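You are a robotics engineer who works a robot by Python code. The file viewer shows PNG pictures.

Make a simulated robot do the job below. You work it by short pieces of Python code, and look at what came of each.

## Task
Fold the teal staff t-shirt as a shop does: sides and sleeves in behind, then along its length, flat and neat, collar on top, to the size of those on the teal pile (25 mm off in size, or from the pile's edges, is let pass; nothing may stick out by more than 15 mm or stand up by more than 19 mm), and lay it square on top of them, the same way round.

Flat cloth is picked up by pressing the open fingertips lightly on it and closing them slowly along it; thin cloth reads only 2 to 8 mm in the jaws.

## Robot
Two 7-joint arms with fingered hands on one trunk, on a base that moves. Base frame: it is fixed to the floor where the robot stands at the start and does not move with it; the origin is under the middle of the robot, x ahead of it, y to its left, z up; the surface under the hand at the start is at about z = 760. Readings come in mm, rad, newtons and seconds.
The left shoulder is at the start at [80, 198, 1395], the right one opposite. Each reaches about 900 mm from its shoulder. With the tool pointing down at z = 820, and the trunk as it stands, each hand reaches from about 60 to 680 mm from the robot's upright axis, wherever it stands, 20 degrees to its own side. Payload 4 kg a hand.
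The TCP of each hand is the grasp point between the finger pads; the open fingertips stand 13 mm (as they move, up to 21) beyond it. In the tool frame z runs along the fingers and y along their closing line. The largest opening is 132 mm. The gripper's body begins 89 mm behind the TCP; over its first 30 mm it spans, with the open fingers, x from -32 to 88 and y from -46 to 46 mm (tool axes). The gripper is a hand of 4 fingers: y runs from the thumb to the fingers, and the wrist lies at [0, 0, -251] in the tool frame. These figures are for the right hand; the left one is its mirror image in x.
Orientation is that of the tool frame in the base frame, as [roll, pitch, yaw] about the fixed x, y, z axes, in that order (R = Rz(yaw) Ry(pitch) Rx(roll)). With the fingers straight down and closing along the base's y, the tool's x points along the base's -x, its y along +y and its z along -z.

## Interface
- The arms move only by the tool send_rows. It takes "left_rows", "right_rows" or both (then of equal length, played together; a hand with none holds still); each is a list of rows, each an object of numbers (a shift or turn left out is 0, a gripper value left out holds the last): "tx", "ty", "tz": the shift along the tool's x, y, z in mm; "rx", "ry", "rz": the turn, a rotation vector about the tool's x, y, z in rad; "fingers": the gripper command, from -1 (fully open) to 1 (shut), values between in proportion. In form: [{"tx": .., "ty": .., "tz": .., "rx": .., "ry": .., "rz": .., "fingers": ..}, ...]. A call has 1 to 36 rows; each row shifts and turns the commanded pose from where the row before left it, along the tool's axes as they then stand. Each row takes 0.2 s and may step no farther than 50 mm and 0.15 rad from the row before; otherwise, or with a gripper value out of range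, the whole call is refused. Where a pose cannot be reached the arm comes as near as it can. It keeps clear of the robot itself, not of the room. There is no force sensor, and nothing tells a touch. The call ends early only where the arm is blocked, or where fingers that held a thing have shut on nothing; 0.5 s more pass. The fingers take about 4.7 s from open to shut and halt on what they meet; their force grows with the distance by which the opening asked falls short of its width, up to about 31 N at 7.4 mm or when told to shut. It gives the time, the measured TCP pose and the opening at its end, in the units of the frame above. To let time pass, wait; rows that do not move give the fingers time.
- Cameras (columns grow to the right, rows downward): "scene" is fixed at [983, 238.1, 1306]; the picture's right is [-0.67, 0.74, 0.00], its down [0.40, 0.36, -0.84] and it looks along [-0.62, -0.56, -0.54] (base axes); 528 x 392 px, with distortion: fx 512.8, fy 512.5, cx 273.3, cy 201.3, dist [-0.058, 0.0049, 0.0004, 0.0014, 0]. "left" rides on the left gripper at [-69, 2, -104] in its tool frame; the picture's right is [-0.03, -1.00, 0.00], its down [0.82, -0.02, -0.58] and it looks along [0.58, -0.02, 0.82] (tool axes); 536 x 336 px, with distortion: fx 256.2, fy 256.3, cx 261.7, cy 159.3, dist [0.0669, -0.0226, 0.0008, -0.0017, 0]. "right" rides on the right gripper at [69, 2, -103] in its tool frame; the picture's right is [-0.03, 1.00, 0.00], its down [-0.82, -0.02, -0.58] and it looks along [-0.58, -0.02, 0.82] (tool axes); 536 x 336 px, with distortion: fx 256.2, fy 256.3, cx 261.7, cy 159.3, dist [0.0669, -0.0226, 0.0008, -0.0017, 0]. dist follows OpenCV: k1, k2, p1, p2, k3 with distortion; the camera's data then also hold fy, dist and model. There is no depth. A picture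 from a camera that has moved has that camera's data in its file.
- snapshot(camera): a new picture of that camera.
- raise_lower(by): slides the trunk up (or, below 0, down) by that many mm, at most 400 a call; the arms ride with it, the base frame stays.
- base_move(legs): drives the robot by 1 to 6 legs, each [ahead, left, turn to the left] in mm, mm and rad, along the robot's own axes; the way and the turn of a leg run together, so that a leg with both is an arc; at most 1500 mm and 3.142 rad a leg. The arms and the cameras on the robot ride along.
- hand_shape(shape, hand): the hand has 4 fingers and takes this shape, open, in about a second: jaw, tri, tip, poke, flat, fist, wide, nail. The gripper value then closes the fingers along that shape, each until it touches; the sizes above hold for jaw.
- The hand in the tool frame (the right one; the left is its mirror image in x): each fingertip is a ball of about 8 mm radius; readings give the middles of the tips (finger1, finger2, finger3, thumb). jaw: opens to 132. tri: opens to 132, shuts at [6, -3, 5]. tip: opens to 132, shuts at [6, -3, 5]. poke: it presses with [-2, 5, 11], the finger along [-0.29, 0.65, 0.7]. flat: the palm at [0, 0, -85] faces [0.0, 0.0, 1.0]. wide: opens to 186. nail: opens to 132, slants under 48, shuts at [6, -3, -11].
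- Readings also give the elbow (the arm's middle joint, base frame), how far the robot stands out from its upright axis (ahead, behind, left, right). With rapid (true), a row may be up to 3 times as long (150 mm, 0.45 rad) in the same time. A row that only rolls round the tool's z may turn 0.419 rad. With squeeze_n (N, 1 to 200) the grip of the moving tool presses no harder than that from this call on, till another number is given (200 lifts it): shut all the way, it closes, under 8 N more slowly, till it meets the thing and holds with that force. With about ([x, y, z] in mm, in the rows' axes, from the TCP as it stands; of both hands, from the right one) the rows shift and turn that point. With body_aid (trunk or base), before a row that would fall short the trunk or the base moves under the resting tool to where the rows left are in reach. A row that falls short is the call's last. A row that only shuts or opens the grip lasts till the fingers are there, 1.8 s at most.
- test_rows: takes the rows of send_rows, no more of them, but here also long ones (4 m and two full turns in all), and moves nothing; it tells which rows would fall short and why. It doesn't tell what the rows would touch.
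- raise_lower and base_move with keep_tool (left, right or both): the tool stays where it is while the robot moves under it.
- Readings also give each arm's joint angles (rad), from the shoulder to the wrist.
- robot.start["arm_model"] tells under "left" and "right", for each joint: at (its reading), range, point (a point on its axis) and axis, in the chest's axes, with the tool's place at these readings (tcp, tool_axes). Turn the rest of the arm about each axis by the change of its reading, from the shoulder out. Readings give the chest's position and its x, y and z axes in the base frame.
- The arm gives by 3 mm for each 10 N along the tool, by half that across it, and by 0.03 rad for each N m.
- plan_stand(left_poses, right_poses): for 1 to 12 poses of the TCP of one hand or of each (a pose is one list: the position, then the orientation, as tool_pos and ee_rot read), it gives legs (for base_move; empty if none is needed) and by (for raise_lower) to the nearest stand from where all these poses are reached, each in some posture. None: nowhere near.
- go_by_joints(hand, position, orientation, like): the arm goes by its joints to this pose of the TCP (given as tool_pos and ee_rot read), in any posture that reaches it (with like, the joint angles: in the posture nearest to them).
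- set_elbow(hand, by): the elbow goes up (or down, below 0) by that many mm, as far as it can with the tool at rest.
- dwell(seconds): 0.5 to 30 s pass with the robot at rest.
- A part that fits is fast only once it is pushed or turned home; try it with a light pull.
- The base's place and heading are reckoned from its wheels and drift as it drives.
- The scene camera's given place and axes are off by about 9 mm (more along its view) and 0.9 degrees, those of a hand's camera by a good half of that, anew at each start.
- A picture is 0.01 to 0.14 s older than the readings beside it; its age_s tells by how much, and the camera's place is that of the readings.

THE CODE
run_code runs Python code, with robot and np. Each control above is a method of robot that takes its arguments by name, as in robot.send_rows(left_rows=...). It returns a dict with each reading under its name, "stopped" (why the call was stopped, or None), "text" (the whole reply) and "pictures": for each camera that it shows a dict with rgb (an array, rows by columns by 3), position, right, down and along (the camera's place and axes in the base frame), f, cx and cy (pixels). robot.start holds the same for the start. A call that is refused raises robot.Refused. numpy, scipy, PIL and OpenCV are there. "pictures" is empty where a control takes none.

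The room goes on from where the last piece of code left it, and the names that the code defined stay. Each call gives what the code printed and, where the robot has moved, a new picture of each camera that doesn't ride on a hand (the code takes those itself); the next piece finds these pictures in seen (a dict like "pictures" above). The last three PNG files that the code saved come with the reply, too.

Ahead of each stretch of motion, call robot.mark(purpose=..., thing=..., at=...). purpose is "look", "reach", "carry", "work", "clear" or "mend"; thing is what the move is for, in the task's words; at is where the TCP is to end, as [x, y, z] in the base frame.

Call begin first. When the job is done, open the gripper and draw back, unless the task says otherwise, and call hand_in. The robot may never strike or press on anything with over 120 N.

Request:
begin()

```text
The code runs in /workdir/runs/start0.
time_s: 0.0
left_tool_pos: [386.3, 46.5, 959.7]
left_ee_rot: [-3.142, 0.0, -3.142]
left_gripper_width: 131.9
left_shape: jaw
left_fingertips: [[-18.3, 74.0, 5.0], [18.5, 73.4, 5.7], [18.2, -75.0, 5.3], [-18.3, -74.4, 4.4]]
left_joint angles: [-0.457, -0.602, 1.288, 1.206, 2.215, 2.423, -2.039]
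left_elbow: [115.0, 180.0, 1149.0]
right_tool_pos: [331.3, -317.4, 980.5]
right_ee_rot: [3.138, 0.0, -3.142]
right_gripper_width: 131.9
right_shape: jaw
right_fingertips: [[18.0, 74.0, 4.6], [-17.9, 73.7, 4.8], [-18.4, -74.4, 5.0], [17.4, -74.6, 5.4]]
right_joint angles: [0.447, -0.747, 1.166, 1.6, 1.977, 2.719, -0.04]
right_elbow: [68.0, -192.0, 1133.0]
trunk travel left (down, up): [-804.0, 36.0]
robot x, y, heading: [1.2, -0.3, 0.001]
stands out: [480.0, 280.0, 320.0, 400.0]
chest position: [1.4, -0.6, 1394.7]
chest axes: [[1.0, 0.0, -0.001], [0.0, 1.0, 0.0004], [0.001, -0.0004, 1.0]]
at 0 s; pictures: scene
```

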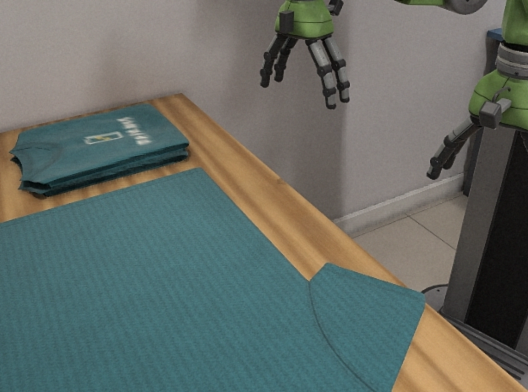

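```python
import numpy as np, cv2
from PIL import Image
print(robot.start.keys())
print({k:v for k,v in robot.start.items() if k not in('pictures',)})
P={}
for c in ['scene','left','right']:
    r=robot.snapshot(camera=c)
    p=r['pictures'][c]; P[c]=p
    print({k:v for k,v in p.items() if k!='rgb'})
    Image.fromarray(p['rgb']).resize((p['rgb'].shape[1]*2,p['rgb'].shape[0]*2),Image.LANCZOS).save(f'{c}0.png')
```

```text
dict_keys(['stopped', 'text', 'time_s', 'left_tool_pos', 'left_ee_rot', 'left_gripper_width', 'left_shape', 'left_fingertips', 'left_joint angles', 'left_elbow', 'right_tool_pos', 'right_ee_rot', 'right_gripper_width', 'right_shape', 'right_fingertips', 'right_joint angles', 'right_elbow', 'trunk travel left (down, up)', 'robot x, y, heading', 'stands out', 'chest position', 'chest axes', 'pictures', 'arm_model'])
{'stopped': None, 'text': 'time_s: 0.0\nleft_tool_pos: [386.3, 46.5, 959.7]\nleft_ee_rot: [-3.142, 0.0, -3.142]\nleft_gripper_width: 131.9\nleft_shape: jaw\nleft_fingertips: [[-18.3, 74.0, 5.0], [18.5, 73.4, 5.7], [18.2, -75.0, 5.3], [-18.3, -74.4, 4.4]]\nleft_joint angles: [-0.457, -0.602, 1.288, 1.206, 2.215, 2.423, -2.039]\nleft_elbow: [115.0, 180.0, 1149.0]\nright_tool_pos: [331.3, -317.4, 980.5]\nright_ee_rot: [3.138, 0.0, -3.142]\nright_gripper_width: 131.9\nright_shape: jaw\nright_fingertips: [[18.0, 74.0, 4.6], [-17.9, 73.7, 4.8], [-18.4, -74.4, 5.0], [17.4, -74.6, 5.4]]\nright_joint angles: [0.447, -0.747, 1.166, 1.6, 1.977, 2.719, -0.04]\nright_elbow: [68.0, -192.0, 1133.0]\ntrunk travel left (down, up): [-804.0, 36.0]\nrobot x, y, heading: [1.2, -0.3, 0.001]\nstands out: [480.0, 280.0, 320.0, 400.0]\nchest position: [1.4, -0.6, 1394.7]\nchest axes: [[1.0, 0.0, -0.001], [0.0, 1.0, 0.0004], [0.001, -0.0004, 1.0]]', 'time_s': 0.0, 'left_tool_pos':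 [386.3, 46.5, 959.7], 'left_ee_rot': [-3.142, 0.0, -3.142], 'left_gripper_width': 131.9, 'left_shape': 'jaw', 'left_fingertips': [[-18.3, 74.0, 5.0], [18.5, 73.4, 5.7], [18.2, -75.0, 5.3], [-18.3, -74.4, 4.4]], 'left_joint angles': [-0.457, -0.602, 1.288, 1.206, 2.215, 2.423, -2.039], 'left_elbow': [115.0, 180.0, 1149.0], 'right_tool_pos': [331.3, -317.4, 980.5], 'right_ee_rot': [3.138, 0.0, -3.142], 'right_gripper_width': 131.9, 'right_shape': 'jaw', 'right_fingertips': [[18.0, 74.0, 4.6], [-17.9, 73.7, 4.8], [-18.4, -74.4, 5.0], [17.4, -74.6, 5.4]], 'right_joint angles': [0.447, -0.747, 1.166, 1.6, 1.977, 2.719, -0.04], 'right_elbow': [68.0, -192.0, 1133.0], 'trunk travel left (down, up)': [-804.0, 36.0], 'robot x, y, heading': [1.2, -0.3, 0.001], 'stands out': [480.0, 280.0, 320.0, 400.0], 'chest position': [1.4, -0.6, 1394.7], 'chest axes': [[1.0, 0.0, -0.001], [0.0, 1.0, 0.0004], [0.001, -0.0004, 1.0]], 'arm_model': {'left': {'at': [-0.45797, -0.60249, 1.2884, 1.20637, 2.21552, 2.42252, -2.03854], 'range': [[-1.8675, 1.8675], [-1.15192, 2.16421], [-0.45379, 1.65806], [0.03491, 2.56563], [-2.86234, 2.86234], [-2.86234, 2.86234], [-3.00197, 3.00197]], 'point': [[78.5, 198.2, 100.2], [78.6, 198.2, 0.1], [-6.6, 240.2, -138.3], [113.9, 180.8, -245.3], [207.2, 134.8, -248.5], [383.7, 47.8, -182.7], [383.9, 47.7, -252.7]], 'axis': [[-0.001, 0.0004, 1.0], [-0.4421, -0.897, 0.0], [-0.4421, -0.897, 0.0], [-0.4421, -0.897, 0.0], [-0.8507, 0.4193, -0.3171], [-0.3923, 0.7735, 0.4978], [-0.0028, 0.0016, 1.0]], 'slides': [False, False, False, False, False, False, False], 'tcp': [384.4, 47.4, -434.1], 'tool_axes': [[-1.0, -0.0006, -0.0028], [-0.0006, 1.0, -0.0016], [0.0028, -0.0016, -1.0]]}, 'right': {'at': [0.44715, -0.74752, 1.16536, 1.60099, 1.97816, 2.71905, -0.04102], 'range':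 [[-1.8675, 1.8675], [-1.15192, 2.16421], [-0.45379, 1.65806], [0.03491, 2.56563], [-2.86234, 2.86234], [-2.86234, 2.86234], [-3.00197, 3.00197]], 'point': [[78.5, -196.9, 100.4], [78.6, -196.9, 0.3], [-24.2, -147.6, -123.0], [67.1, -191.4, -261.7], [160.5, -236.1, -251.8], [329.0, -317.0, -161.8], [329.1, -316.8, -231.8]], 'axis': [[0.001, -0.0004, -1.0], [-0.4324, -0.9017, 0.0], [-0.4324, -0.9017, 0.0], [-0.4324, -0.9017, 0.0], [0.8123, -0.3895, 0.434], [0.8658, -0.0347, -0.4992], [0.0012, 0.0018, -1.0]], 'slides': [False, False, False, False, False, False, False], 'tcp': [329.3, -316.5, -413.1], 'tool_axes': [[-1.0, 0.0001, -0.0012], [0.0001, 1.0, 0.0018], [0.0012, 0.0018, -1.0]]}}}
{'position': array([ 983. ,  238.1, 1306. ]), 'right': array([-0.6708,  0.7416,  0.    ]), 'down': array([ 0.4   ,  0.3619, -0.842 ]), 'along': array([-0.6244, -0.5649, -0.5394]), 'f': 512.8, 'cx': 273.3, 'cy': 201.3, 'fy': 512.5, 'dist': array([-0.058 ,  0.0049,  0.0004,  0.0014,  0.    ]), 'model': 'radial', 'age_s': 0.121}
{'position': array([ 455.4,   47.6, 1062.8]), 'right': array([ 2.610e-02, -9.997e-01,  2.000e-04]), 'down': array([-0.8171, -0.0212,  0.5761]), 'along': array([-0.5759, -0.0152, -0.8174]), 'f': 256.2, 'cx': 261.7, 'cy': 159.3, 'fy': 256.3, 'dist': array([ 0.0669, -0.0226,  0.0008, -0.0017,  0.    ]), 'model': 'radial', 'age_s': 0.103}
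{'position': array([ 262.5, -315.8, 1083.2]), 'right': array([0.0252, 0.9997, 0.0033]), 'down': array([ 0.8158, -0.0224,  0.5779]), 'along': array([ 0.5778, -0.0119, -0.8161]), 'f': 256.2, 'cx': 261.7, 'cy': 159.3, 'fy': 256.3, 'dist': array([ 0.0669, -0.0226,  0.0008, -0.0017,  0.    ]), 'model': 'radial', 'age_s': 0.12}
at 0 s; pictures: scene0.png, left0.png, right0.png
```

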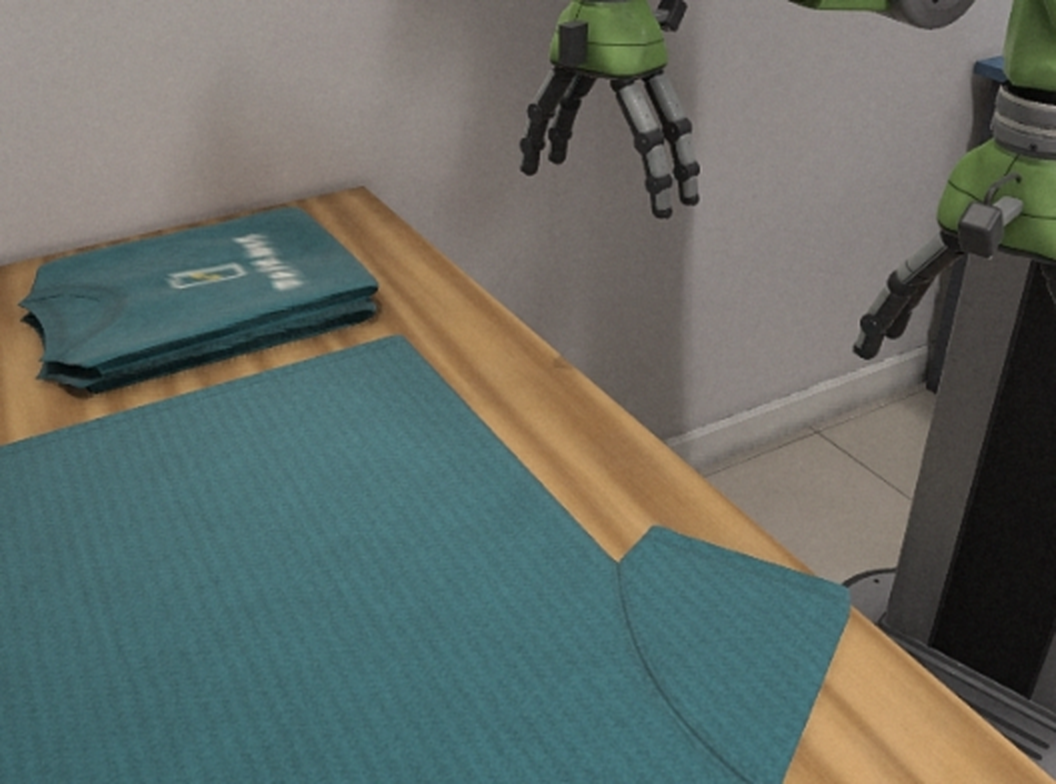

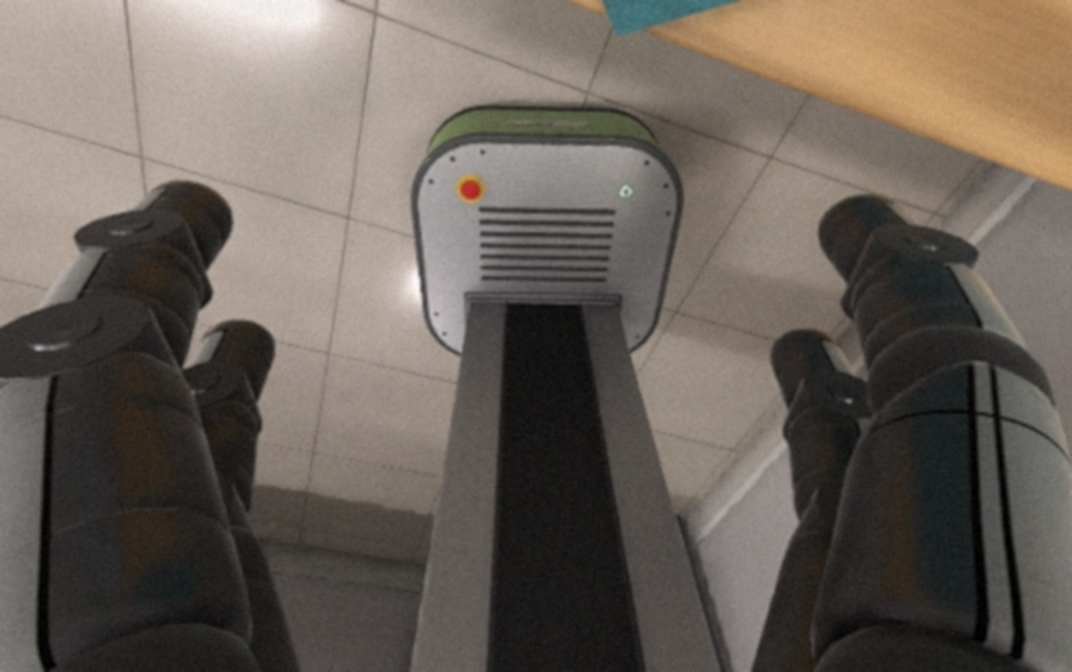

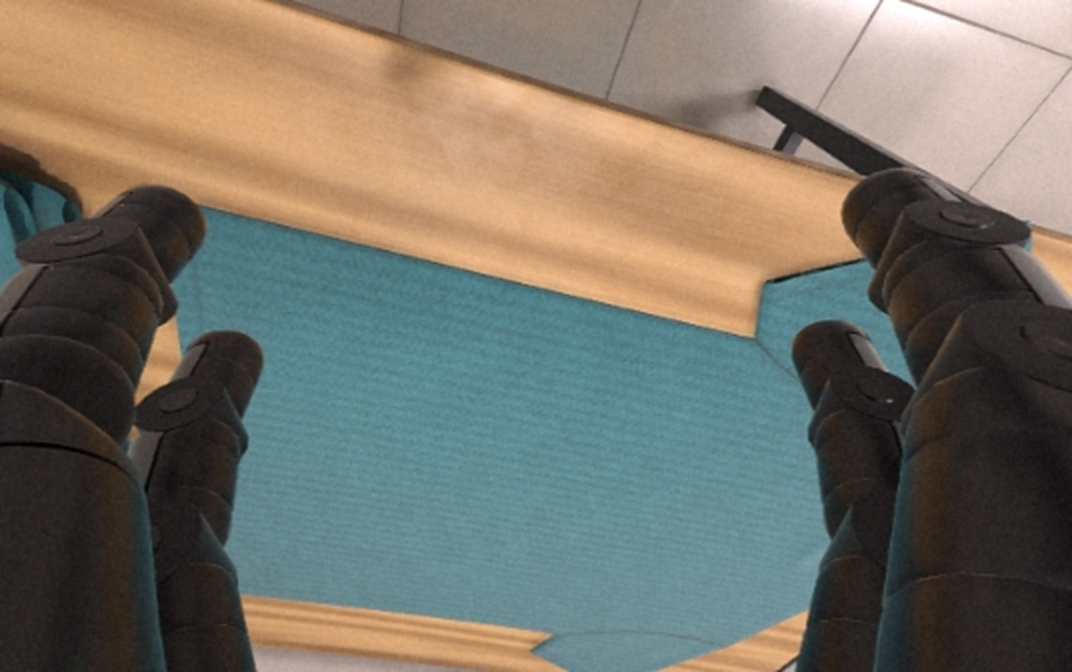

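```python
def proj(p, X):
    X=np.asarray(X,float); d=X-p['position']
    x=d@p['right']; y=d@p['down']; z=d@p['along']
    with np.errstate(all='ignore'):
        a=x/z; b=y/z
    k1,k2,p1,p2,k3=p['dist']; r2=a*a+b*b
    s=1+k1*r2+k2*r2*r2+k3*r2**3
    ad=a*s+2*p1*a*b+p2*(r2+2*a*a); bd=b*s+p1*(r2+2*b*b)+2*p2*a*b
    u=p['f']*ad+p['cx']; v=p['fy']*bd+p['cy']
    bad=(z<=1)|(r2>2.2)
    return np.where(bad,-1e4,u),np.where(bad,-1e4,v)
def ray(p,u,v):
    K=np.array([[p['f'],0,p['cx']],[0,p['fy'],p['cy']],[0,0,1]])
    n=cv2.undistortPointsIter(np.array([[[u,v]]],float),K,np.array(p['dist']),None,None,(cv2.TERM_CRITERIA_COUNT|cv2.TERM_CRITERIA_EPS,100,1e-9))[0,0]
    d=p['along']+n[0]*p['right']+n[1]*p['down']; return d/np.linalg.norm(d)
def bp(p,u,v,z=760):
    d=ray(p,u,v); t=(z-p['position'][2])/d[2]; return p['position']+t*d
def ortho(p,xr=(0,1300),yr=(-1100,600),z=760,s=0.6,grid=100):
    # up = +x, left=+y
    H=int((xr[1]-xr[0])*s); W=int((yr[1]-yr[0])*s)
    xs=xr[1]-np.arange(H)/s; ys=yr[1]-np.arange(W)/s
    X,Y=np.meshgrid(xs,ys,indexing='ij')
    u,v=proj(p,np.stack([X,Y,np.full_like(X,z)],-1))
    im=cv2.remap(p['rgb'],u.astype(np.float32),v.astype(np.float32),cv2.INTER_CUBIC)
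    if grid:
        for x in range(int(np.ceil(xr[0]/grid)*grid),int(xr[1])+1,grid):
            r=int((xr[1]-x)*s); 
            ov=im.copy(); cv2.line(ov,(0,r),(W,r),(255,255,255),1); im=cv2.addWeighted(ov,.3,im,.7,0); cv2.putText(im,str(x),(2,r-2),0,0.4,(255,255,0),1)
        for y in range(int(np.ceil(yr[0]/grid)*grid),int(yr[1])+1,grid):
            c=int((yr[1]-y)*s); ov=im.copy(); cv2.line(ov,(c,0),(c,H),(255,255,255),1); im=cv2.addWeighted(ov,.3,im,.7,0); cv2.putText(im,str(y),(c+2,12),0,0.4,(255,255,0),1)
    return im
for c in P: Image.fromarray(ortho(P[c],xr=(-200,1300))).save(f'o_{c}.png')
```

```text
at 0 s; pictures: o_scene.png, o_left.png, o_right.png
```

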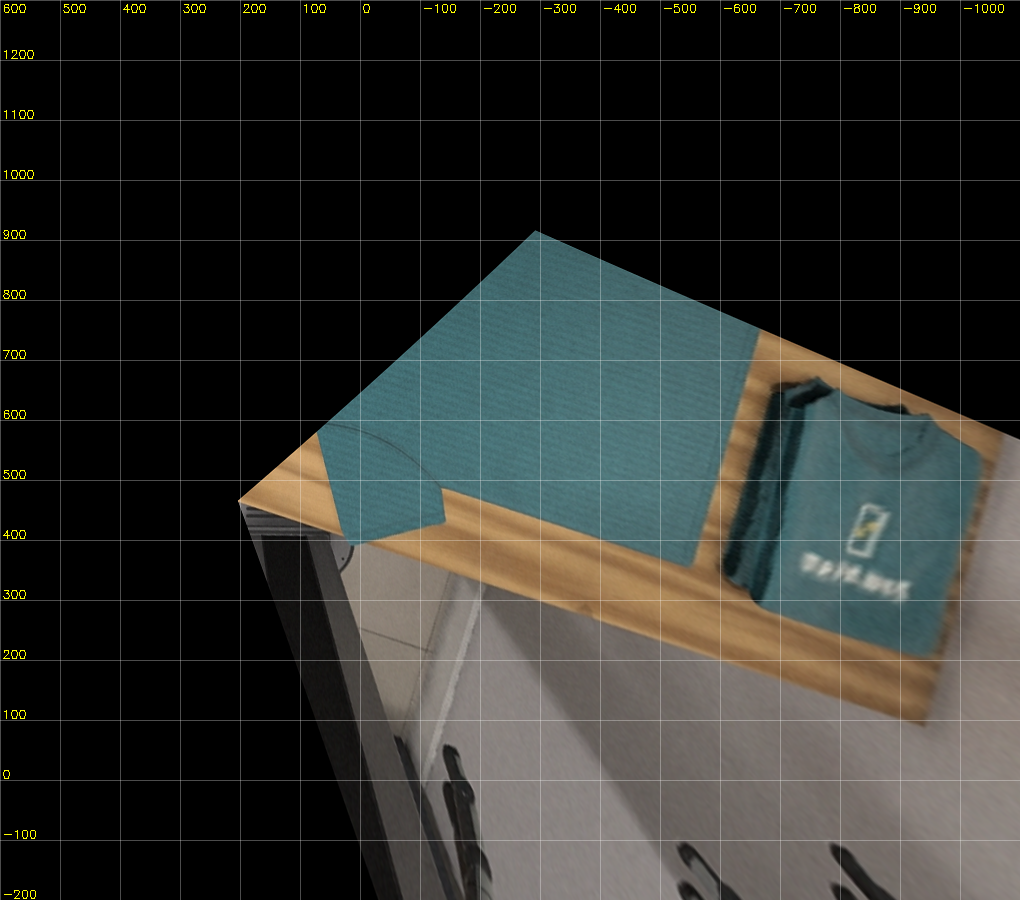

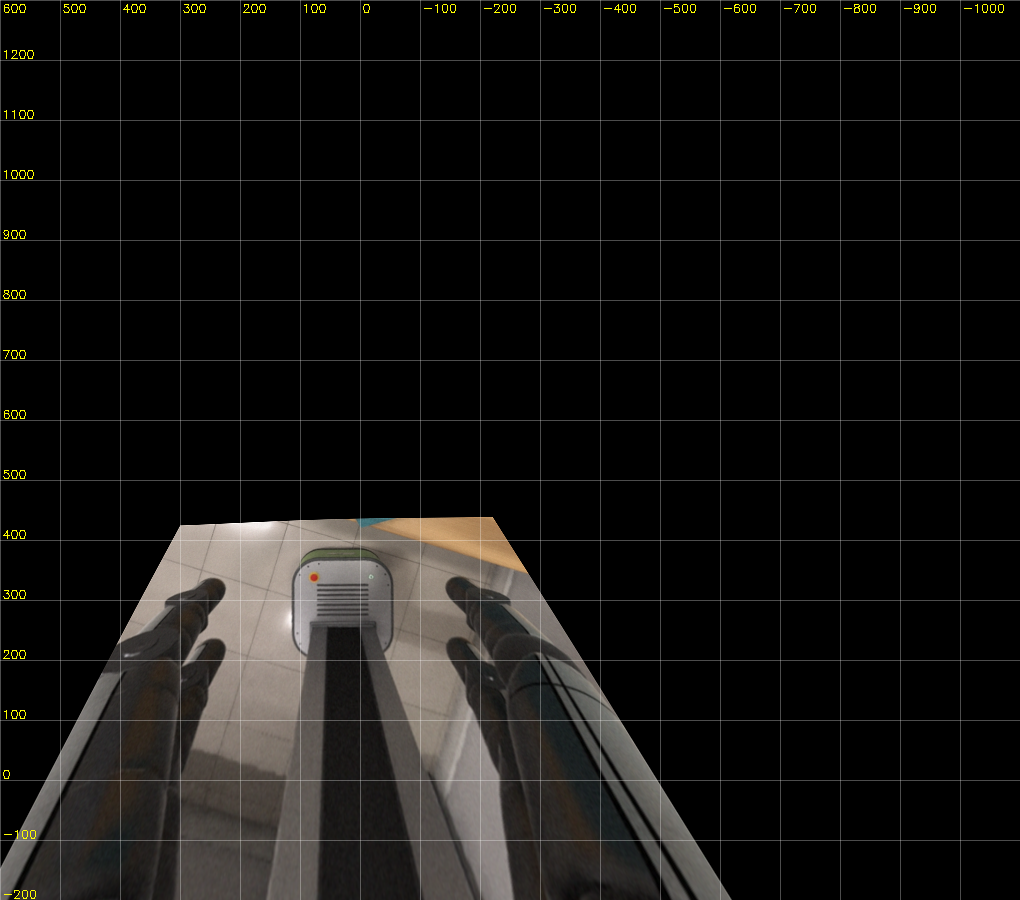

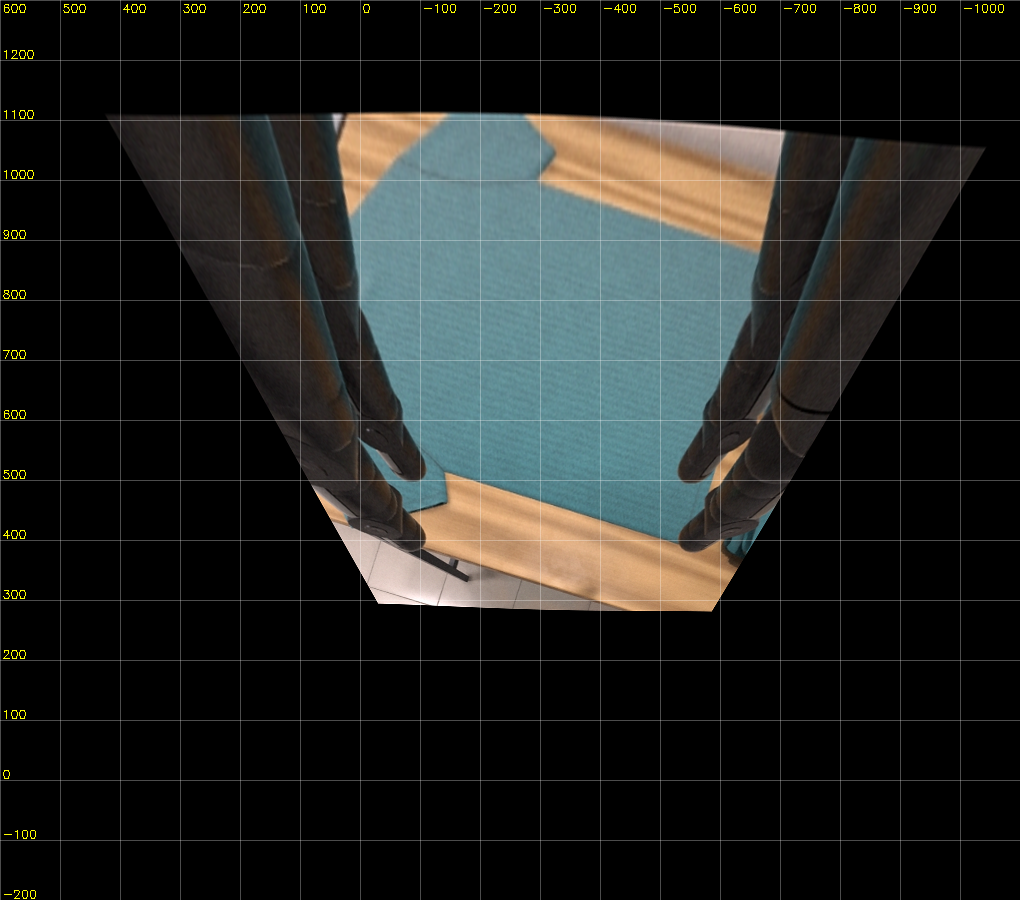

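```python
def avg(c,n=8):
    ims=[];
    for i in range(n):
        p=robot.snapshot(camera=c)['pictures'][c]; ims.append(p['rgb'].astype(np.float32))
    p=dict(p); p['rgb']=np.clip(np.mean(ims,0),0,255).astype(np.uint8); return p
def crop(p,x0,y0,x1,y1,s,name,gamma=1.0,tick=10):
    im=p['rgb'][y0:y1,x0:x1]
    im=(255*(im/255.)**gamma).astype(np.uint8)
    im=cv2.resize(im,None,fx=s,fy=s,interpolation=cv2.INTER_CUBIC)
    for x in range((x0//tick+1)*tick,x1,tick):
        c=int((x-x0+.5)*s); cv2.line(im,(c,0),(c,6),(255,255,0),1)
        if x%(2*tick)==0: cv2.putText(im,str(x),(c-10,18),0,0.4,(255,255,0),1)
    for y in range((y0//tick+1)*tick,y1,tick):
        r=int((y-y0+.5)*s); cv2.line(im,(0,r),(6,r),(255,255,0),1)
        if y%(2*tick)==0: cv2.putText(im,str(y),(8,r+4),0,0.4,(255,255,0),1)
    Image.fromarray(im).save(name)
S0=avg('scene'); R0=avg('right'); L0=avg('left')
crop(S0,0,80,220,230,5,'a.png',0.7)
crop(S0,280,230,450,392,5,'b.png',0.8)
crop(R0,0,0,536,336,2,'c.png',0.8,20)
```

```text
at 0 s; pictures: a.png, b.png, c.png
```

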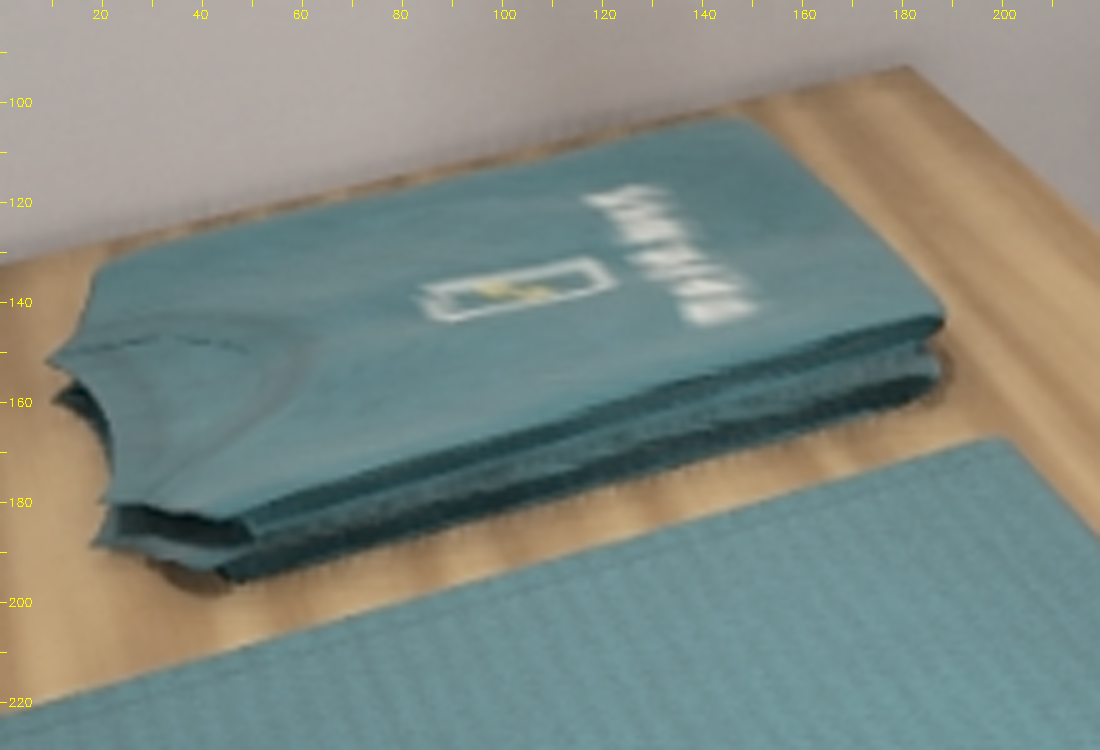

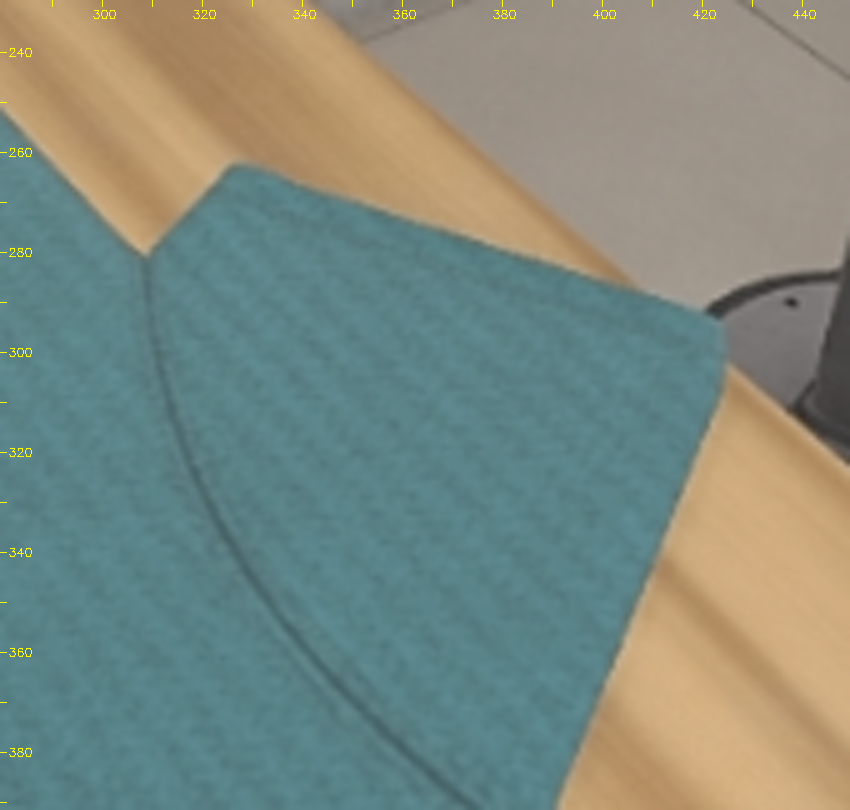

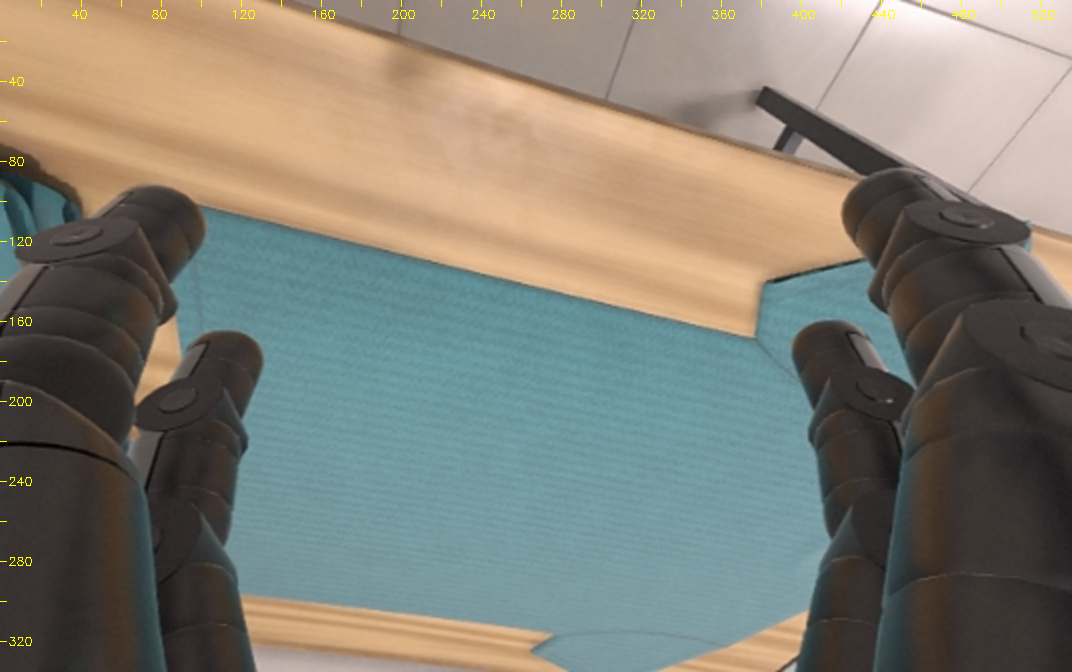

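```python
from scipy.spatial.transform import Rotation as Rot
np.set_printoptions(precision=1,suppress=True,linewidth=160)
e1=bp(R0,140,1); e2=bp(R0,420,87); print('edge',e1,e2,np.degrees(np.arctan2(-(e2-e1)[0],(e2-e1)[1])))
s1=bp(R0,101,102.5); s2=bp(R0,376,168); print('side',s1,s2,np.degrees(np.arctan2(-(s2-s1)[0],(s2-s1)[1])))
TH=np.radians(-17.3)
def toT(X):
    X=np.asarray(X,float); c,s=np.cos(TH),np.sin(TH)
    return np.stack([c*X[...,0]+s*X[...,1],-s*X[...,0]+c*X[...,1],X[...,2]],-1)
def toB(X):
    X=np.asarray(X,float); c,s=np.cos(TH),np.sin(TH)
    return np.stack([c*X[...,0]-s*X[...,1],s*X[...,0]+c*X[...,1],X[...,2]],-1)
print('edge',toT(e1),toT(e2))
print('foot',toT(bp(R0,378,50,10)),toT(bp(R0,445,92,10)))
print('wall',toT(bp(S0,345,235,0)),toT(bp(S0,460,194,0)))
print('wallL',toT(bp(L0,350,275,0)),toT(bp(L0,500,108,0)))
print('corner',toT(bp(S0,181,93)), toT(bp(S0,0,133)))
for z in (150,200,250,300): print(z,'base',bp(L0,272,54,z),bp(L0,206,100,z),bp(L0,341,100,z),bp(L0,272,150,z))
for n,(u,v) in dict(armpit=(376,168),slv=(381,141),farpit=(276,316),farslv=(266,325),farside=(122,298),farsh=(360,320),sh2=(403,305),hem=(90,170)).items(): print(n,toT(bp(R0,u,v)))
for n,(u,v) in dict(armpit=(308.5,281),slv=(326,262),tip=(425,294),hem=(200,167),hem2=(0,222)).items(): print('S',n,toT(bp(S0,u,v)))
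print(toT(bp(L0,309,18)))
AM=robot.start['arm_model']
def fk(h,q):
    m=AM[h]; pts=[np.array(p,float) for p in m['point']]+[np.array(m['tcp'],float)]
    ax=[np.array(a,float)/np.linalg.norm(a) for a in m['axis']]; Rm=np.array(m['tool_axes']).T
    Rc=np.eye(3); t=np.zeros(3); out=[]
    for i in range(7):
        Ri=Rot.from_rotvec(ax[i]*(q[i]-m['at'][i])).as_matrix()
        out.append(Rc@pts[i]+t)
        t=Rc@(pts[i]-Ri@pts[i])+t; Rc=Rc@Ri
    return Rc@pts[7]+t,Rc@Rm,out
for h in AM:
    pts=np.array(AM[h]['point']); print(h,np.linalg.norm(np.diff(pts,axis=0),axis=1))
    print(fk(h,np.zeros(7)))
```

```text
edge [ 284. -443.  760.] [ 384.6 -117.   760. ] -17.147629253698373
side [ 394.7 -527.4  760. ] [ 512.9 -141.5  760. ] -17.023209523592143
edge [ 402.9 -338.5  760. ] [401.9   2.7 760. ]
foot [450.8 281.1  10. ] [527. 641.  10.]
wall [-297.3 -848.9    0. ] [-983.8 -831.2    0. ]
wallL [-1052.4  -997.9     0. ] [ 299.3 -946.5    0. ]
corner [ 367.1 -867.3  760. ] [ 871.4 -848.8  760. ]
150 base [245.1   7.1 150. ] [ 77.1 245.  150. ] [  89.9 -257.6  150. ] [-138.3  -11.9  150. ]
200 base [256.7   9.3 200. ] [ 97.8 234.2 200. ] [ 110.  -240.9  200. ] [-105.7   -8.6  200. ]
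250 base [268.2  11.5 250. ] [118.5 223.3 250. ] [ 130.  -224.2  250. ] [-73.2  -5.4 250. ]
300 base [279.7  13.8 300. ] [139.2 212.5 300. ] [ 150.  -207.5  300. ] [-40.7  -2.1 300. ]
armpit [531.8  17.4 760. ]
slv [485.8  -1.3 760. ]
farpit [1038.5   14.2  760. ]
farslv [1093.7    3.1  760. ]
farside [1041.2 -368.2  760. ]
farsh [995.5 234.2 760. ]
sh2 [893.1 296.7 760. ]
hem [ 655.6 -409.6  760. ]
S armpit [505.7  16.6 760. ]
S slv [454.1  -7.9 760. ]
S tip [367.6 133.9 760. ]
S hem [ 502.3 -417.6  760. ]
S hem2 [ 916.1 -414.8  760. ]
[402.6 123.1 760. ]
left [100.1 167.9 171.7 104.1 207.5  70. ]
(array([  79.5,  197.7, -892.2]), array([[-0.,  1.,  0.],
       [ 1.,  0., -0.],
       [-0.,  0., -1.]]), [array([ 78.5, 198.2, 100.2]), array([ 78.6, 198.2,   0.1]), array([  78.7,  198.1, -167.8]), array([ 114.9,  198. , -335.7]), array([  79. ,  198. , -433.3]), array([  79.2,  197.9, -640.8]), array([  79.3,  197.8, -710.8])])
right [100.1 167.9 171.7 104.  207.5  70. ]
(array([  79.7, -197.2, -891.9]), array([[ 0.,  1.,  0.],
       [ 1., -0., -0.],
       [-0.,  0., -1.]]), [array([  78.5, -196.9,  100.4]), array([  78.6, -196.9,    0.3]), array([  78.8, -197. , -167.6]), array([ 115. , -197.1, -335.5]), array([  79.1, -197. , -433.1]), array([  79.4, -197.1, -640.6]), array([  79.5, -197.2, -710.6])])
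at 0 s; pictures: none, as the robot has not moved
```

```python
st=robot.start
def RofE(e): return Rot.from_euler('xyz',e).as_matrix()
def tips(r,h): return np.array(r[h+'_tool_pos'])+np.array(r[h+'_fingertips'])@RofE(r[h+'_ee_rot']).T
for h in ('left','right'):
    T=tips(st,h); print(h,T, np.array(proj(S0,T)).T)
print(np.array(proj(R0,tips(st,'right'))).T); print(np.array(proj(L0,tips(st,'left'))).T)
crop(S0,250,40,370,120,8,'a.png',0.6)
crop(S0,410,120,490,200,8,'b.png',0.6)
```

```text
left [[404.6 120.5 954.7]
 [367.8 119.9 954. ]
 [368.1 -28.5 954.4]
 [404.6 -27.9 955.3]] [[520.4 219.3]
 [530.2 207.3]
 [424.8 168.6]
 [412.5 177.8]]
right [[ 313.3 -243.4  976.2]
 [ 349.2 -243.7  976. ]
 [ 349.7 -391.8  975.2]
 [ 313.9 -392.   974.8]] [[327.6 104.5]
 [314.4 110.6]
 [250.1  89.9]
 [263.5  85. ]]
[[427.3 109.6]
 [402.3 173. ]
 [122.7 178.9]
 [ 95.4 117.4]]
[[ 93.8 108.9]
 [120.6 173.3]
 [398.6 178.9]
 [425.5 117.7]]
at 0 s; pictures: a.png, b.png
```

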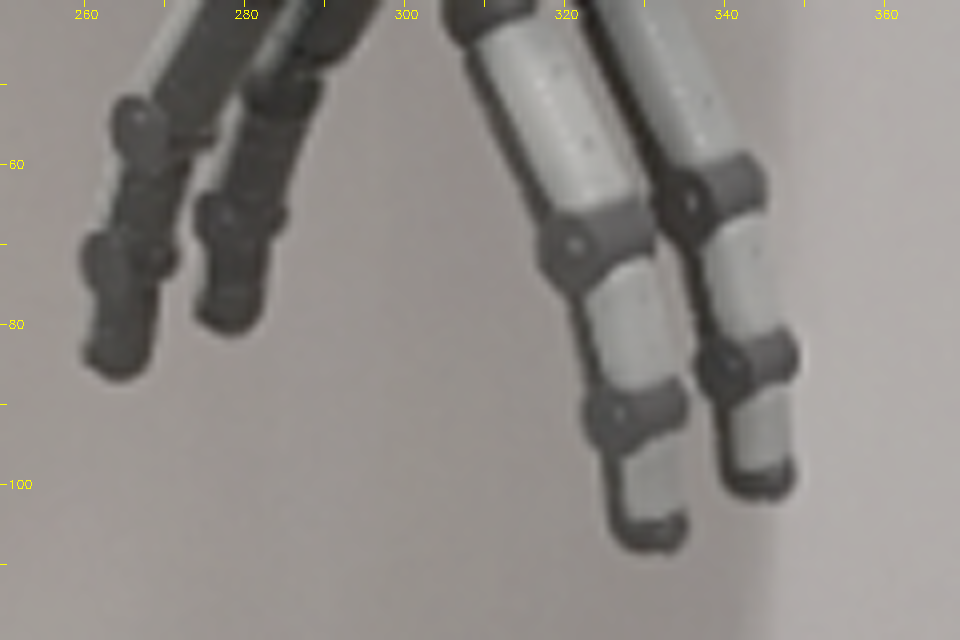

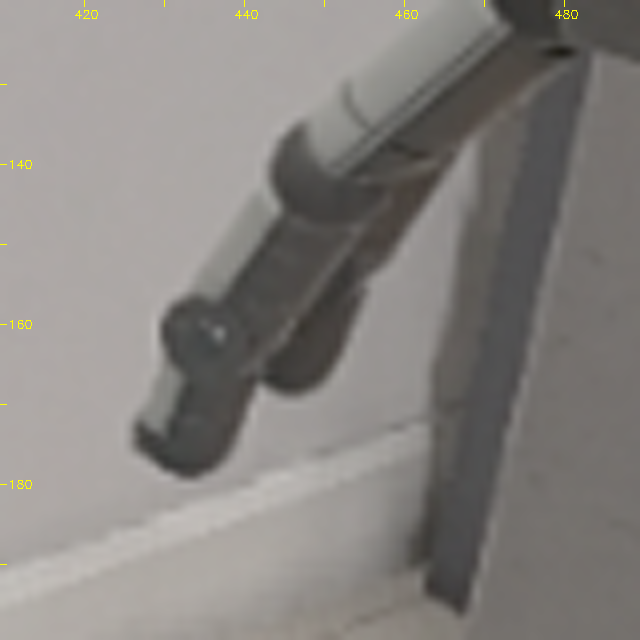

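```python
from scipy.optimize import least_squares
def adj(p,x):
    q=dict(p); Rm=np.stack([p['right'],p['down'],p['along']],1)
    U,_,Vt=np.linalg.svd(Rm); Rm=U@Vt
    q['position']=p['position']+Rm@x[:3]; R2=Rm@Rot.from_rotvec(x[3:6]).as_matrix()
    q['right'],q['down'],q['along']=R2.T; return q
TR=tips(st,'right'); TL=tips(st,'left')
X3=np.vstack([TR,TL[[3,2]]]); U3=np.array([[344,97.5],[330.5,104],[264.5,82.5],[278,77],[433,173],[446,163]])
def linedist(a,b,p): d=(b-a)[:2]; d=d/np.linalg.norm(d); q=(p-a)[:2]; return d[0]*q[1]-d[1]*q[0]
def res(x):
    s=adj(S0,x[:6]); r=adj(R0,x[6:12]); l=adj(L0,x[12:18]); z=x[18]
    o=list(((np.array(proj(s,X3)).T-U3)/1.2).ravel())
    o+=list((bp(s,308.5,281,z+2)-bp(r,376,168,z+2))[:2]/1.5)
    o+=list((bp(s,326,262,z+3)-bp(r,381,141,z+3))[:2]/3)
    a,b=bp(r,101,102.5,z+2),bp(r,376,168,z+2); o.append(linedist(a,b,bp(s,200,167,z+2))/1.5)
    a,b=bp(s,200,167,z+2),bp(s,0,222,z+2); o.append(linedist(a,b,bp(r,90,170,z+2))/2)
    a,b=bp(r,140,1,z),bp(r,420,87,z)
    for uv in [(181,93),(345,232),(425,303)]: o.append(linedist(a,b,bp(s,*uv,z))/3)
    for uv in [(327,16),(535,93)]: o.append(linedist(a,b,bp(l,*uv,z))/3)
    o+=list((bp(s,425,294,z)-bp(l,309,18,z))[:2]/4)
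    o+=list(x[:3]/7)+list(x[3:6]/0.012)+list(x[6:9]/3)+list(x[9:12]/0.006)+list(x[12:15]/3)+list(x[15:18]/0.006)+[(z-760)/5]
    return np.array(o)
sol=least_squares(res,np.r_[np.zeros(18),760],x_scale=np.r_[[1,1,1,.002,.002,.002]*3,1]); x=sol.x
np.set_printoptions(precision=3); print(x); np.set_printoptions(precision=1); print(sol.fun)
CAL={'scene':x[:6],'right':x[6:12],'left':x[12:18]}
Sc=adj(S0,CAL['scene']); Rc=adj(R0,CAL['right'])
for n,(u,v) in dict(armpit=(376,168),slv=(381,141),side=(101,102.5),farpit=(276,316),farslv=(266,325),farside=(122,298),farsh=(360,320),sh2=(403,305),hem=(90,170)).items(): print(n,toT(bp(Rc,u,v,762)))
for n,(u,v) in dict(armpit=(308.5,281),slv=(326,262),tip=(425,294),hem=(200,167),hem2=(0,222),sh=(391,391),corner=(181,93),e=(425,303)).items(): print('S',n,toT(bp(Sc,u,v,762)))
for z in (760,770): print(z,toT(bp(Sc,187,159,z)),toT(bp(Sc,45,196,z)))
for z in (790,800,810): print(z,[toT(bp(Sc,*uv,z))[:2] for uv in [(188,142),(148,103),(20,133),(9,152),(20,180),(40,182)]])
```

```text
[-12.459   0.861  12.132  -0.009  -0.016   0.     -1.953   1.536   5.184  -0.002  -0.002  -0.003  -1.254   1.916   1.316  -0.003  -0.003   0.001 759.723]
[ 0.   0.3  0.2  0.   0.1  0.7  0.1  1.1 -0.2 -0.8 -0.9 -0.2 -0.1  0.2 -1.3 -0.8  0.1 -0.4 -0.7 -0.2 -1.6  0.  -0.6 -0.3  0.3 -1.8  0.1  1.7 -0.7 -1.3  0.
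 -0.7  0.5  1.7 -0.3 -0.3 -0.4 -0.4  0.6  0.4 -0.5 -0.5  0.2 -0.1]
armpit [533.9  12.2 762. ]
slv [488.6  -6.4 762. ]
side [ 536.8 -385.2  762. ]
farpit [1035.2   10.5  762. ]
farslv [1090.2   -0.2  762. ]
farside [1040.1 -367.6  762. ]
farsh [991.3 226.9 762. ]
sh2 [889.6 287.7 762. ]
hem [ 657.3 -408.4  762. ]
S armpit [534.1  12.8 762. ]
S slv [484.7 -11.  762. ]
S tip [399.4 126.1 762. ]
S hem [ 537.1 -407.2  762. ]
S hem2 [ 939.1 -407.4  762. ]
S sh [556.3 232.4 762. ]
S corner [ 414.  -837.8  762. ]
S e [412.9 140.2 762. ]
760 [ 546.4 -459.1  760. ] [ 849.5 -461.8  760. ]
770 [ 552.5 -441.2  770. ] [ 850.  -443.9  770. ]
790 [array([ 533.1, -478.7]), array([ 537.9, -746.7]), array([ 857. , -732.3]), array([ 891.1, -640.8]), array([ 885.2, -497.2]), array([ 851. , -467.7])]
800 [array([ 539.8, -459.4]), array([ 544.5, -722.1]), array([ 857.4, -708. ]), array([ 890.8, -618.2]), array([ 884.9, -477.5]), array([ 851.4, -448.6])]
810 [array([ 546.5, -440.1]), array([ 551.1, -697.5]), array([ 857.7, -683.6]), array([ 890.4, -595.7]), array([ 884.7, -457.8]), array([ 851.8, -429.4])]
at 0 s; pictures: none, as the robot has not moved
```

```python
RzT=Rot.from_euler('z',TH).as_matrix()
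D0=np.diag([-1.,1,-1])
def RT(yaw=0,tu=0,tv=0):
    "tool orientation in table frame: yaw deg; tu/tv: fingers lean toward +u/+v (deg)"
    return Rot.from_rotvec(np.radians([tv,-tu,0])).as_matrix()@Rot.from_euler('z',np.radians(yaw)).as_matrix()@D0
def ik(h,pT,R_T,base,chest,q0=None,n=12):
    c=Rot.from_euler('z',-np.radians(base[2])).as_matrix()
    p=c@(np.array(pT,float)-[base[0],base[1],chest]); Rm=c@R_T
    lo,hi=np.array(AM[h]['range']).T; best=None; rng=np.random.default_rng(0)
    for k in range(n):
        q=np.array(q0 if q0 is not None else AM[h]['at']) if k==0 else rng.uniform(lo,hi)
        def f(q):
            a,b,_=fk(h,q); return np.r_[a-p,200*Rot.from_matrix(b@Rm.T).as_rotvec()]
        s=least_squares(f,np.clip(q,lo+.03,hi-.03),bounds=(lo+.02,hi-.02),max_nfev=40)
        e=np.linalg.norm(s.fun)
        if best is None or e<best[0]: best=(e,s.x)
        if e<0.5: break
    return best
np.set_printoptions(precision=2)
for ch in (1395,1300):
  for h,p,y in [('left',(460,115,775),90),('left',(670,115,950),90),('left',(850,115,790),90),('right',(575,-380,775),-90),('right',(740,-380,790),-90)]:
    print(ch,h,p,ik(h,p,RT(y),(290,-130,0),ch,n=3))
np.set_printoptions(precision=1)
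```

```text
1395 left (460, 115, 775) (np.float64(0.0005461774394897914), array([ 0.48, -1.08,  0.69,  1.68,  2.69,  1.53, -0.92]))
1395 left (670, 115, 950) (np.float64(9.664688823025944e-06), array([ 0.15, -0.47,  0.81,  1.68,  1.96,  2.74, -1.34]))
1395 left (850, 115, 790) (np.float64(3.295776275050596e-05), array([ 0.1 ,  0.32,  0.4 ,  0.66,  2.64,  1.66, -0.6 ]))
1395 right (575, -380, 775) (np.float64(1.2375658650192456e-06), array([ 0.25, -0.75,  0.72,  1.46,  2.61,  1.72,  2.36]))
1395 right (740, -380, 790) (np.float64(0.00015315351648429904), array([ 0.14, -0.1 ,  0.41,  1.25,  2.53,  1.9 ,  2.39]))
1300 left (460, 115, 775) (np.float64(2.0130581959565905), array([ 0.49, -1.13,  0.64,  2.06,  2.53,  1.91, -1.11]))
1300 left (670, 115, 950) (np.float64(0.7361348356005), array([ 0.15, -0.84,  1.61,  1.29,  1.89,  2.81, -1.4 ]))
1300 left (850, 115, 790) (np.float64(2.6954086285405286e-07), array([ 0.1 ,  0.17,  0.65,  0.85,  2.45,  2.06, -0.79]))
1300 right (575, -380, 775) (np.float64(0.009569592381859584), array([ 0.25, -0.61,  0.42,  1.99,  2.32,  2.27,  2.07]))
1300 right (740, -380, 790) (np.float64(2.2681830855379582e-05), array([ 0.14,  0.34, -0.43,  2.01,  2.17,  2.48,  2.03]))
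at 0 s; pictures: none, as the robot has not moved
```

```python
STATE={'r':st}
def upd(r):
    STATE['r']=r; return r
def base_now():
    b=STATE['r']['robot x, y, heading']; t=toT([b[0],b[1],0]); return t[0],t[1],np.degrees(b[2]-TH)
def leg_to(u,v,hd,frm=None):
    b=frm or base_now(); th=np.radians(hd-b[2]); a=np.radians(b[2])
    d=np.array([[np.cos(a),np.sin(a)],[-np.sin(a),np.cos(a)]])@np.array([u-b[0],v-b[1]])
    if abs(th)>1e-4:
        V=np.array([[np.sin(th),-(1-np.cos(th))],[1-np.cos(th),np.sin(th)]])/th; d=np.linalg.solve(V,d)
    return [float(d[0]),float(d[1]),float(th)]
def meas(h,r=None):
    r=r or STATE['r']; return toT(r[h+'_tool_pos']),RzT.T@RofE(r[h+'_ee_rot'])
def show(r=None):
    r=r or STATE['r']; print('t',r['time_s'],'stopped',r['stopped'],'base',np.array(base_now()),'chest',r['chest position'][2])
    for h in ('left','right'):
        p,Rm=meas(h,r); print(' ',h,p,'z',np.round(Rm[:,2]*100),'y',np.round(Rm[:,1]*100),'w',r[h+'_gripper_width'],'tips',r[h+'_fingertips'],'q',r[h+'_joint angles'])
robot.mark(purpose='reach',thing='near side of the teal t-shirt',at=[float(a) for a in toB([656,-84,960])])
lg=leg_to(270,-130,0); print(lg)
r=upd(robot.base_move(legs=[lg])); show()
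def cam(c,n=4): return adj(avg(c,n),CAL[c])
def camT(p):
    q=dict(p)
    for k in ('position','right','down','along'): q[k]=RzT.T@p[k]
    return q
R1=avg('right',4); L1=avg('left',4); S1=avg('scene',4)
crop(R1,0,0,536,336,2,'a.png',0.8,20); crop(L1,0,0,536,336,2,'b.png',0.8,20)
```

```text
[247.0045627342333, -169.78425097185274, -0.30294196059501904]
t 2.8 stopped None base [ 267.4 -128.     0.2] chest 1391.6
  left [649.9 -77.6 960.9] z [   0.   -0. -100.] y [ -1. 100.  -0.] w 131.9 tips [[-18.3, 74.0, 5.0], [18.5, 73.4, 5.7], [18.2, -75.0, 5.3], [-18.3, -74.4, 4.4]] q [-0.459, -0.621, 1.326, 1.185, 2.218, 2.419, -2.033]
  right [ 596.2 -441.8  982. ] z [   0.    0. -100.] y [ -0. 100.   0.] w 131.9 tips [[18.0, 74.0, 4.6], [-17.9, 73.7, 4.8], [-18.4, -74.4, 5.0], [17.4, -74.6, 5.4]] q [0.449, -0.728, 1.14, 1.628, 1.918, 2.787, -0.103]
at 3 s; pictures: scene, a.png, b.png
```

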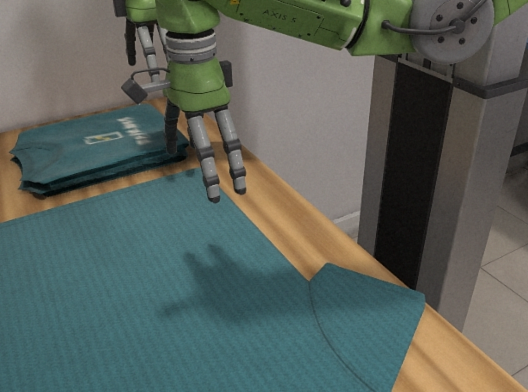

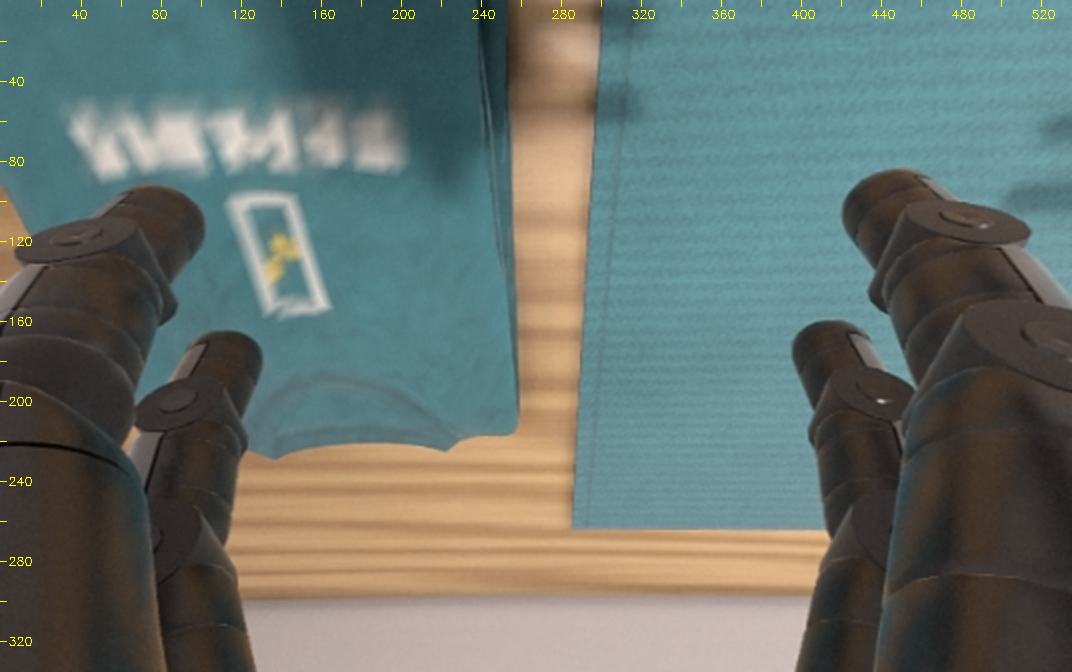

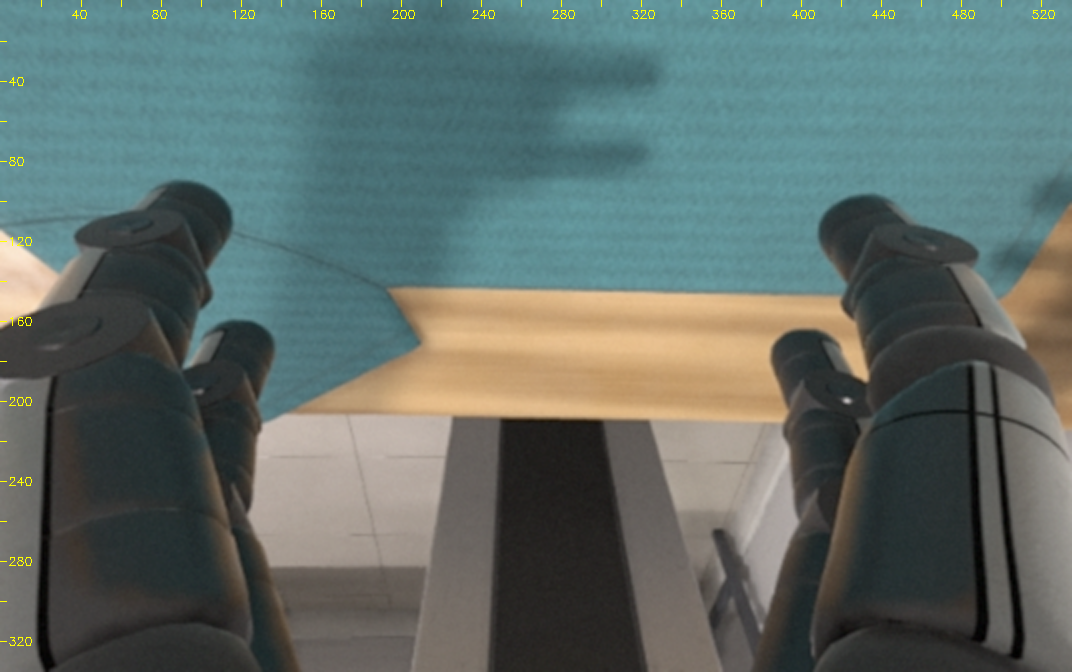

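```python
Rc1=camT(adj(R1,CAL['right'])); Lc1=camT(adj(L1,CAL['left'])); ScT=camT(Sc); Rc0=camT(Rc)
def tri(obs):
    A=np.zeros((3,3)); b=np.zeros(3); ds=[]
    for p,(u,v) in obs:
        d=ray(p,u,v); M=np.eye(3)-np.outer(d,d); A+=M; b+=M@p['position']; ds.append((M,p['position']))
    X=np.linalg.solve(A,b); return X,[round(float(np.linalg.norm(M@(X-o))),1) for M,o in ds]
print('armpit',tri([(Lc1,(193,143.5)),(Rc0,(376,168)),(ScT,(308.5,281))]),bp(Lc1,193,143.5,762))
print('slv',bp(Lc1,210,172,762),'hem',bp(Lc1,503,149,762),'edge',bp(Lc1,150,207),bp(Lc1,380,210.5))
print('farhem',bp(Rc1,285.5,264,762),bp(Rc1,299,1,762),bp(Rc1,410,264.5,762),'faredge',bp(Rc1,200,299))
print('neck1',tri([(Rc1,(222,225)),(ScT,(19.5,180))]),'neck2',tri([(Rc1,(135.5,229)),(ScT,(9,152))]))
print('logo',tri([(Rc1,(113,98)),(ScT,(118,131.5))]),tri([(Rc1,(163,154)),(ScT,(85,144))]))
for uv in [(256,215),(238,10),(1,93),(14,118),(68,213),(255,10)]: print(uv,bp(Rc1,*uv,800))
Image.fromarray(np.hstack([ortho(Rc1,(480,940),(-780,-380),800,1.4,50),ortho(camT(adj(S0,CAL['scene'])),(480,940),(-780,-380),800,1.4,50)])).save('a.png')
```

```text
armpit (array([532.3,  12.5, 763.6]), [3.5, 1.6, 2.4]) [527.3  14.4 762. ]
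slv [478.   -4.5 762. ] hem [ 529.8 -407.9  762. ] edge [400.8 100.  760. ] [ 403.1 -281.   760. ]
farhem [1033.7 -401.9  762. ] [ 556.6 -403.8  762. ] [1034.9 -142.6  762. ] faredge [1175.4 -605.5  760. ]
neck1 (array([ 886.5, -519.1,  779.5]), [0.4, 0.4]) neck2 (array([ 892.1, -670.5,  778. ]), [1.3, 1.3])
logo (array([ 650.8, -622.1,  786. ]), [1.5, 1.5]) (array([ 733. , -584.1,  789.3]), [4.4, 4.4])
(256, 215) [ 840.7 -457.8  800. ]
(238, 10) [ 559.5 -465.1  800. ]
(1, 93) [ 637.1 -729.5  800. ]
(14, 118) [ 667.2 -732.9  800. ]
(68, 213) [ 826.7 -743.6  800. ]
(255, 10) [ 559.7 -449.2  800. ]
at 3 s; pictures: a.png
```

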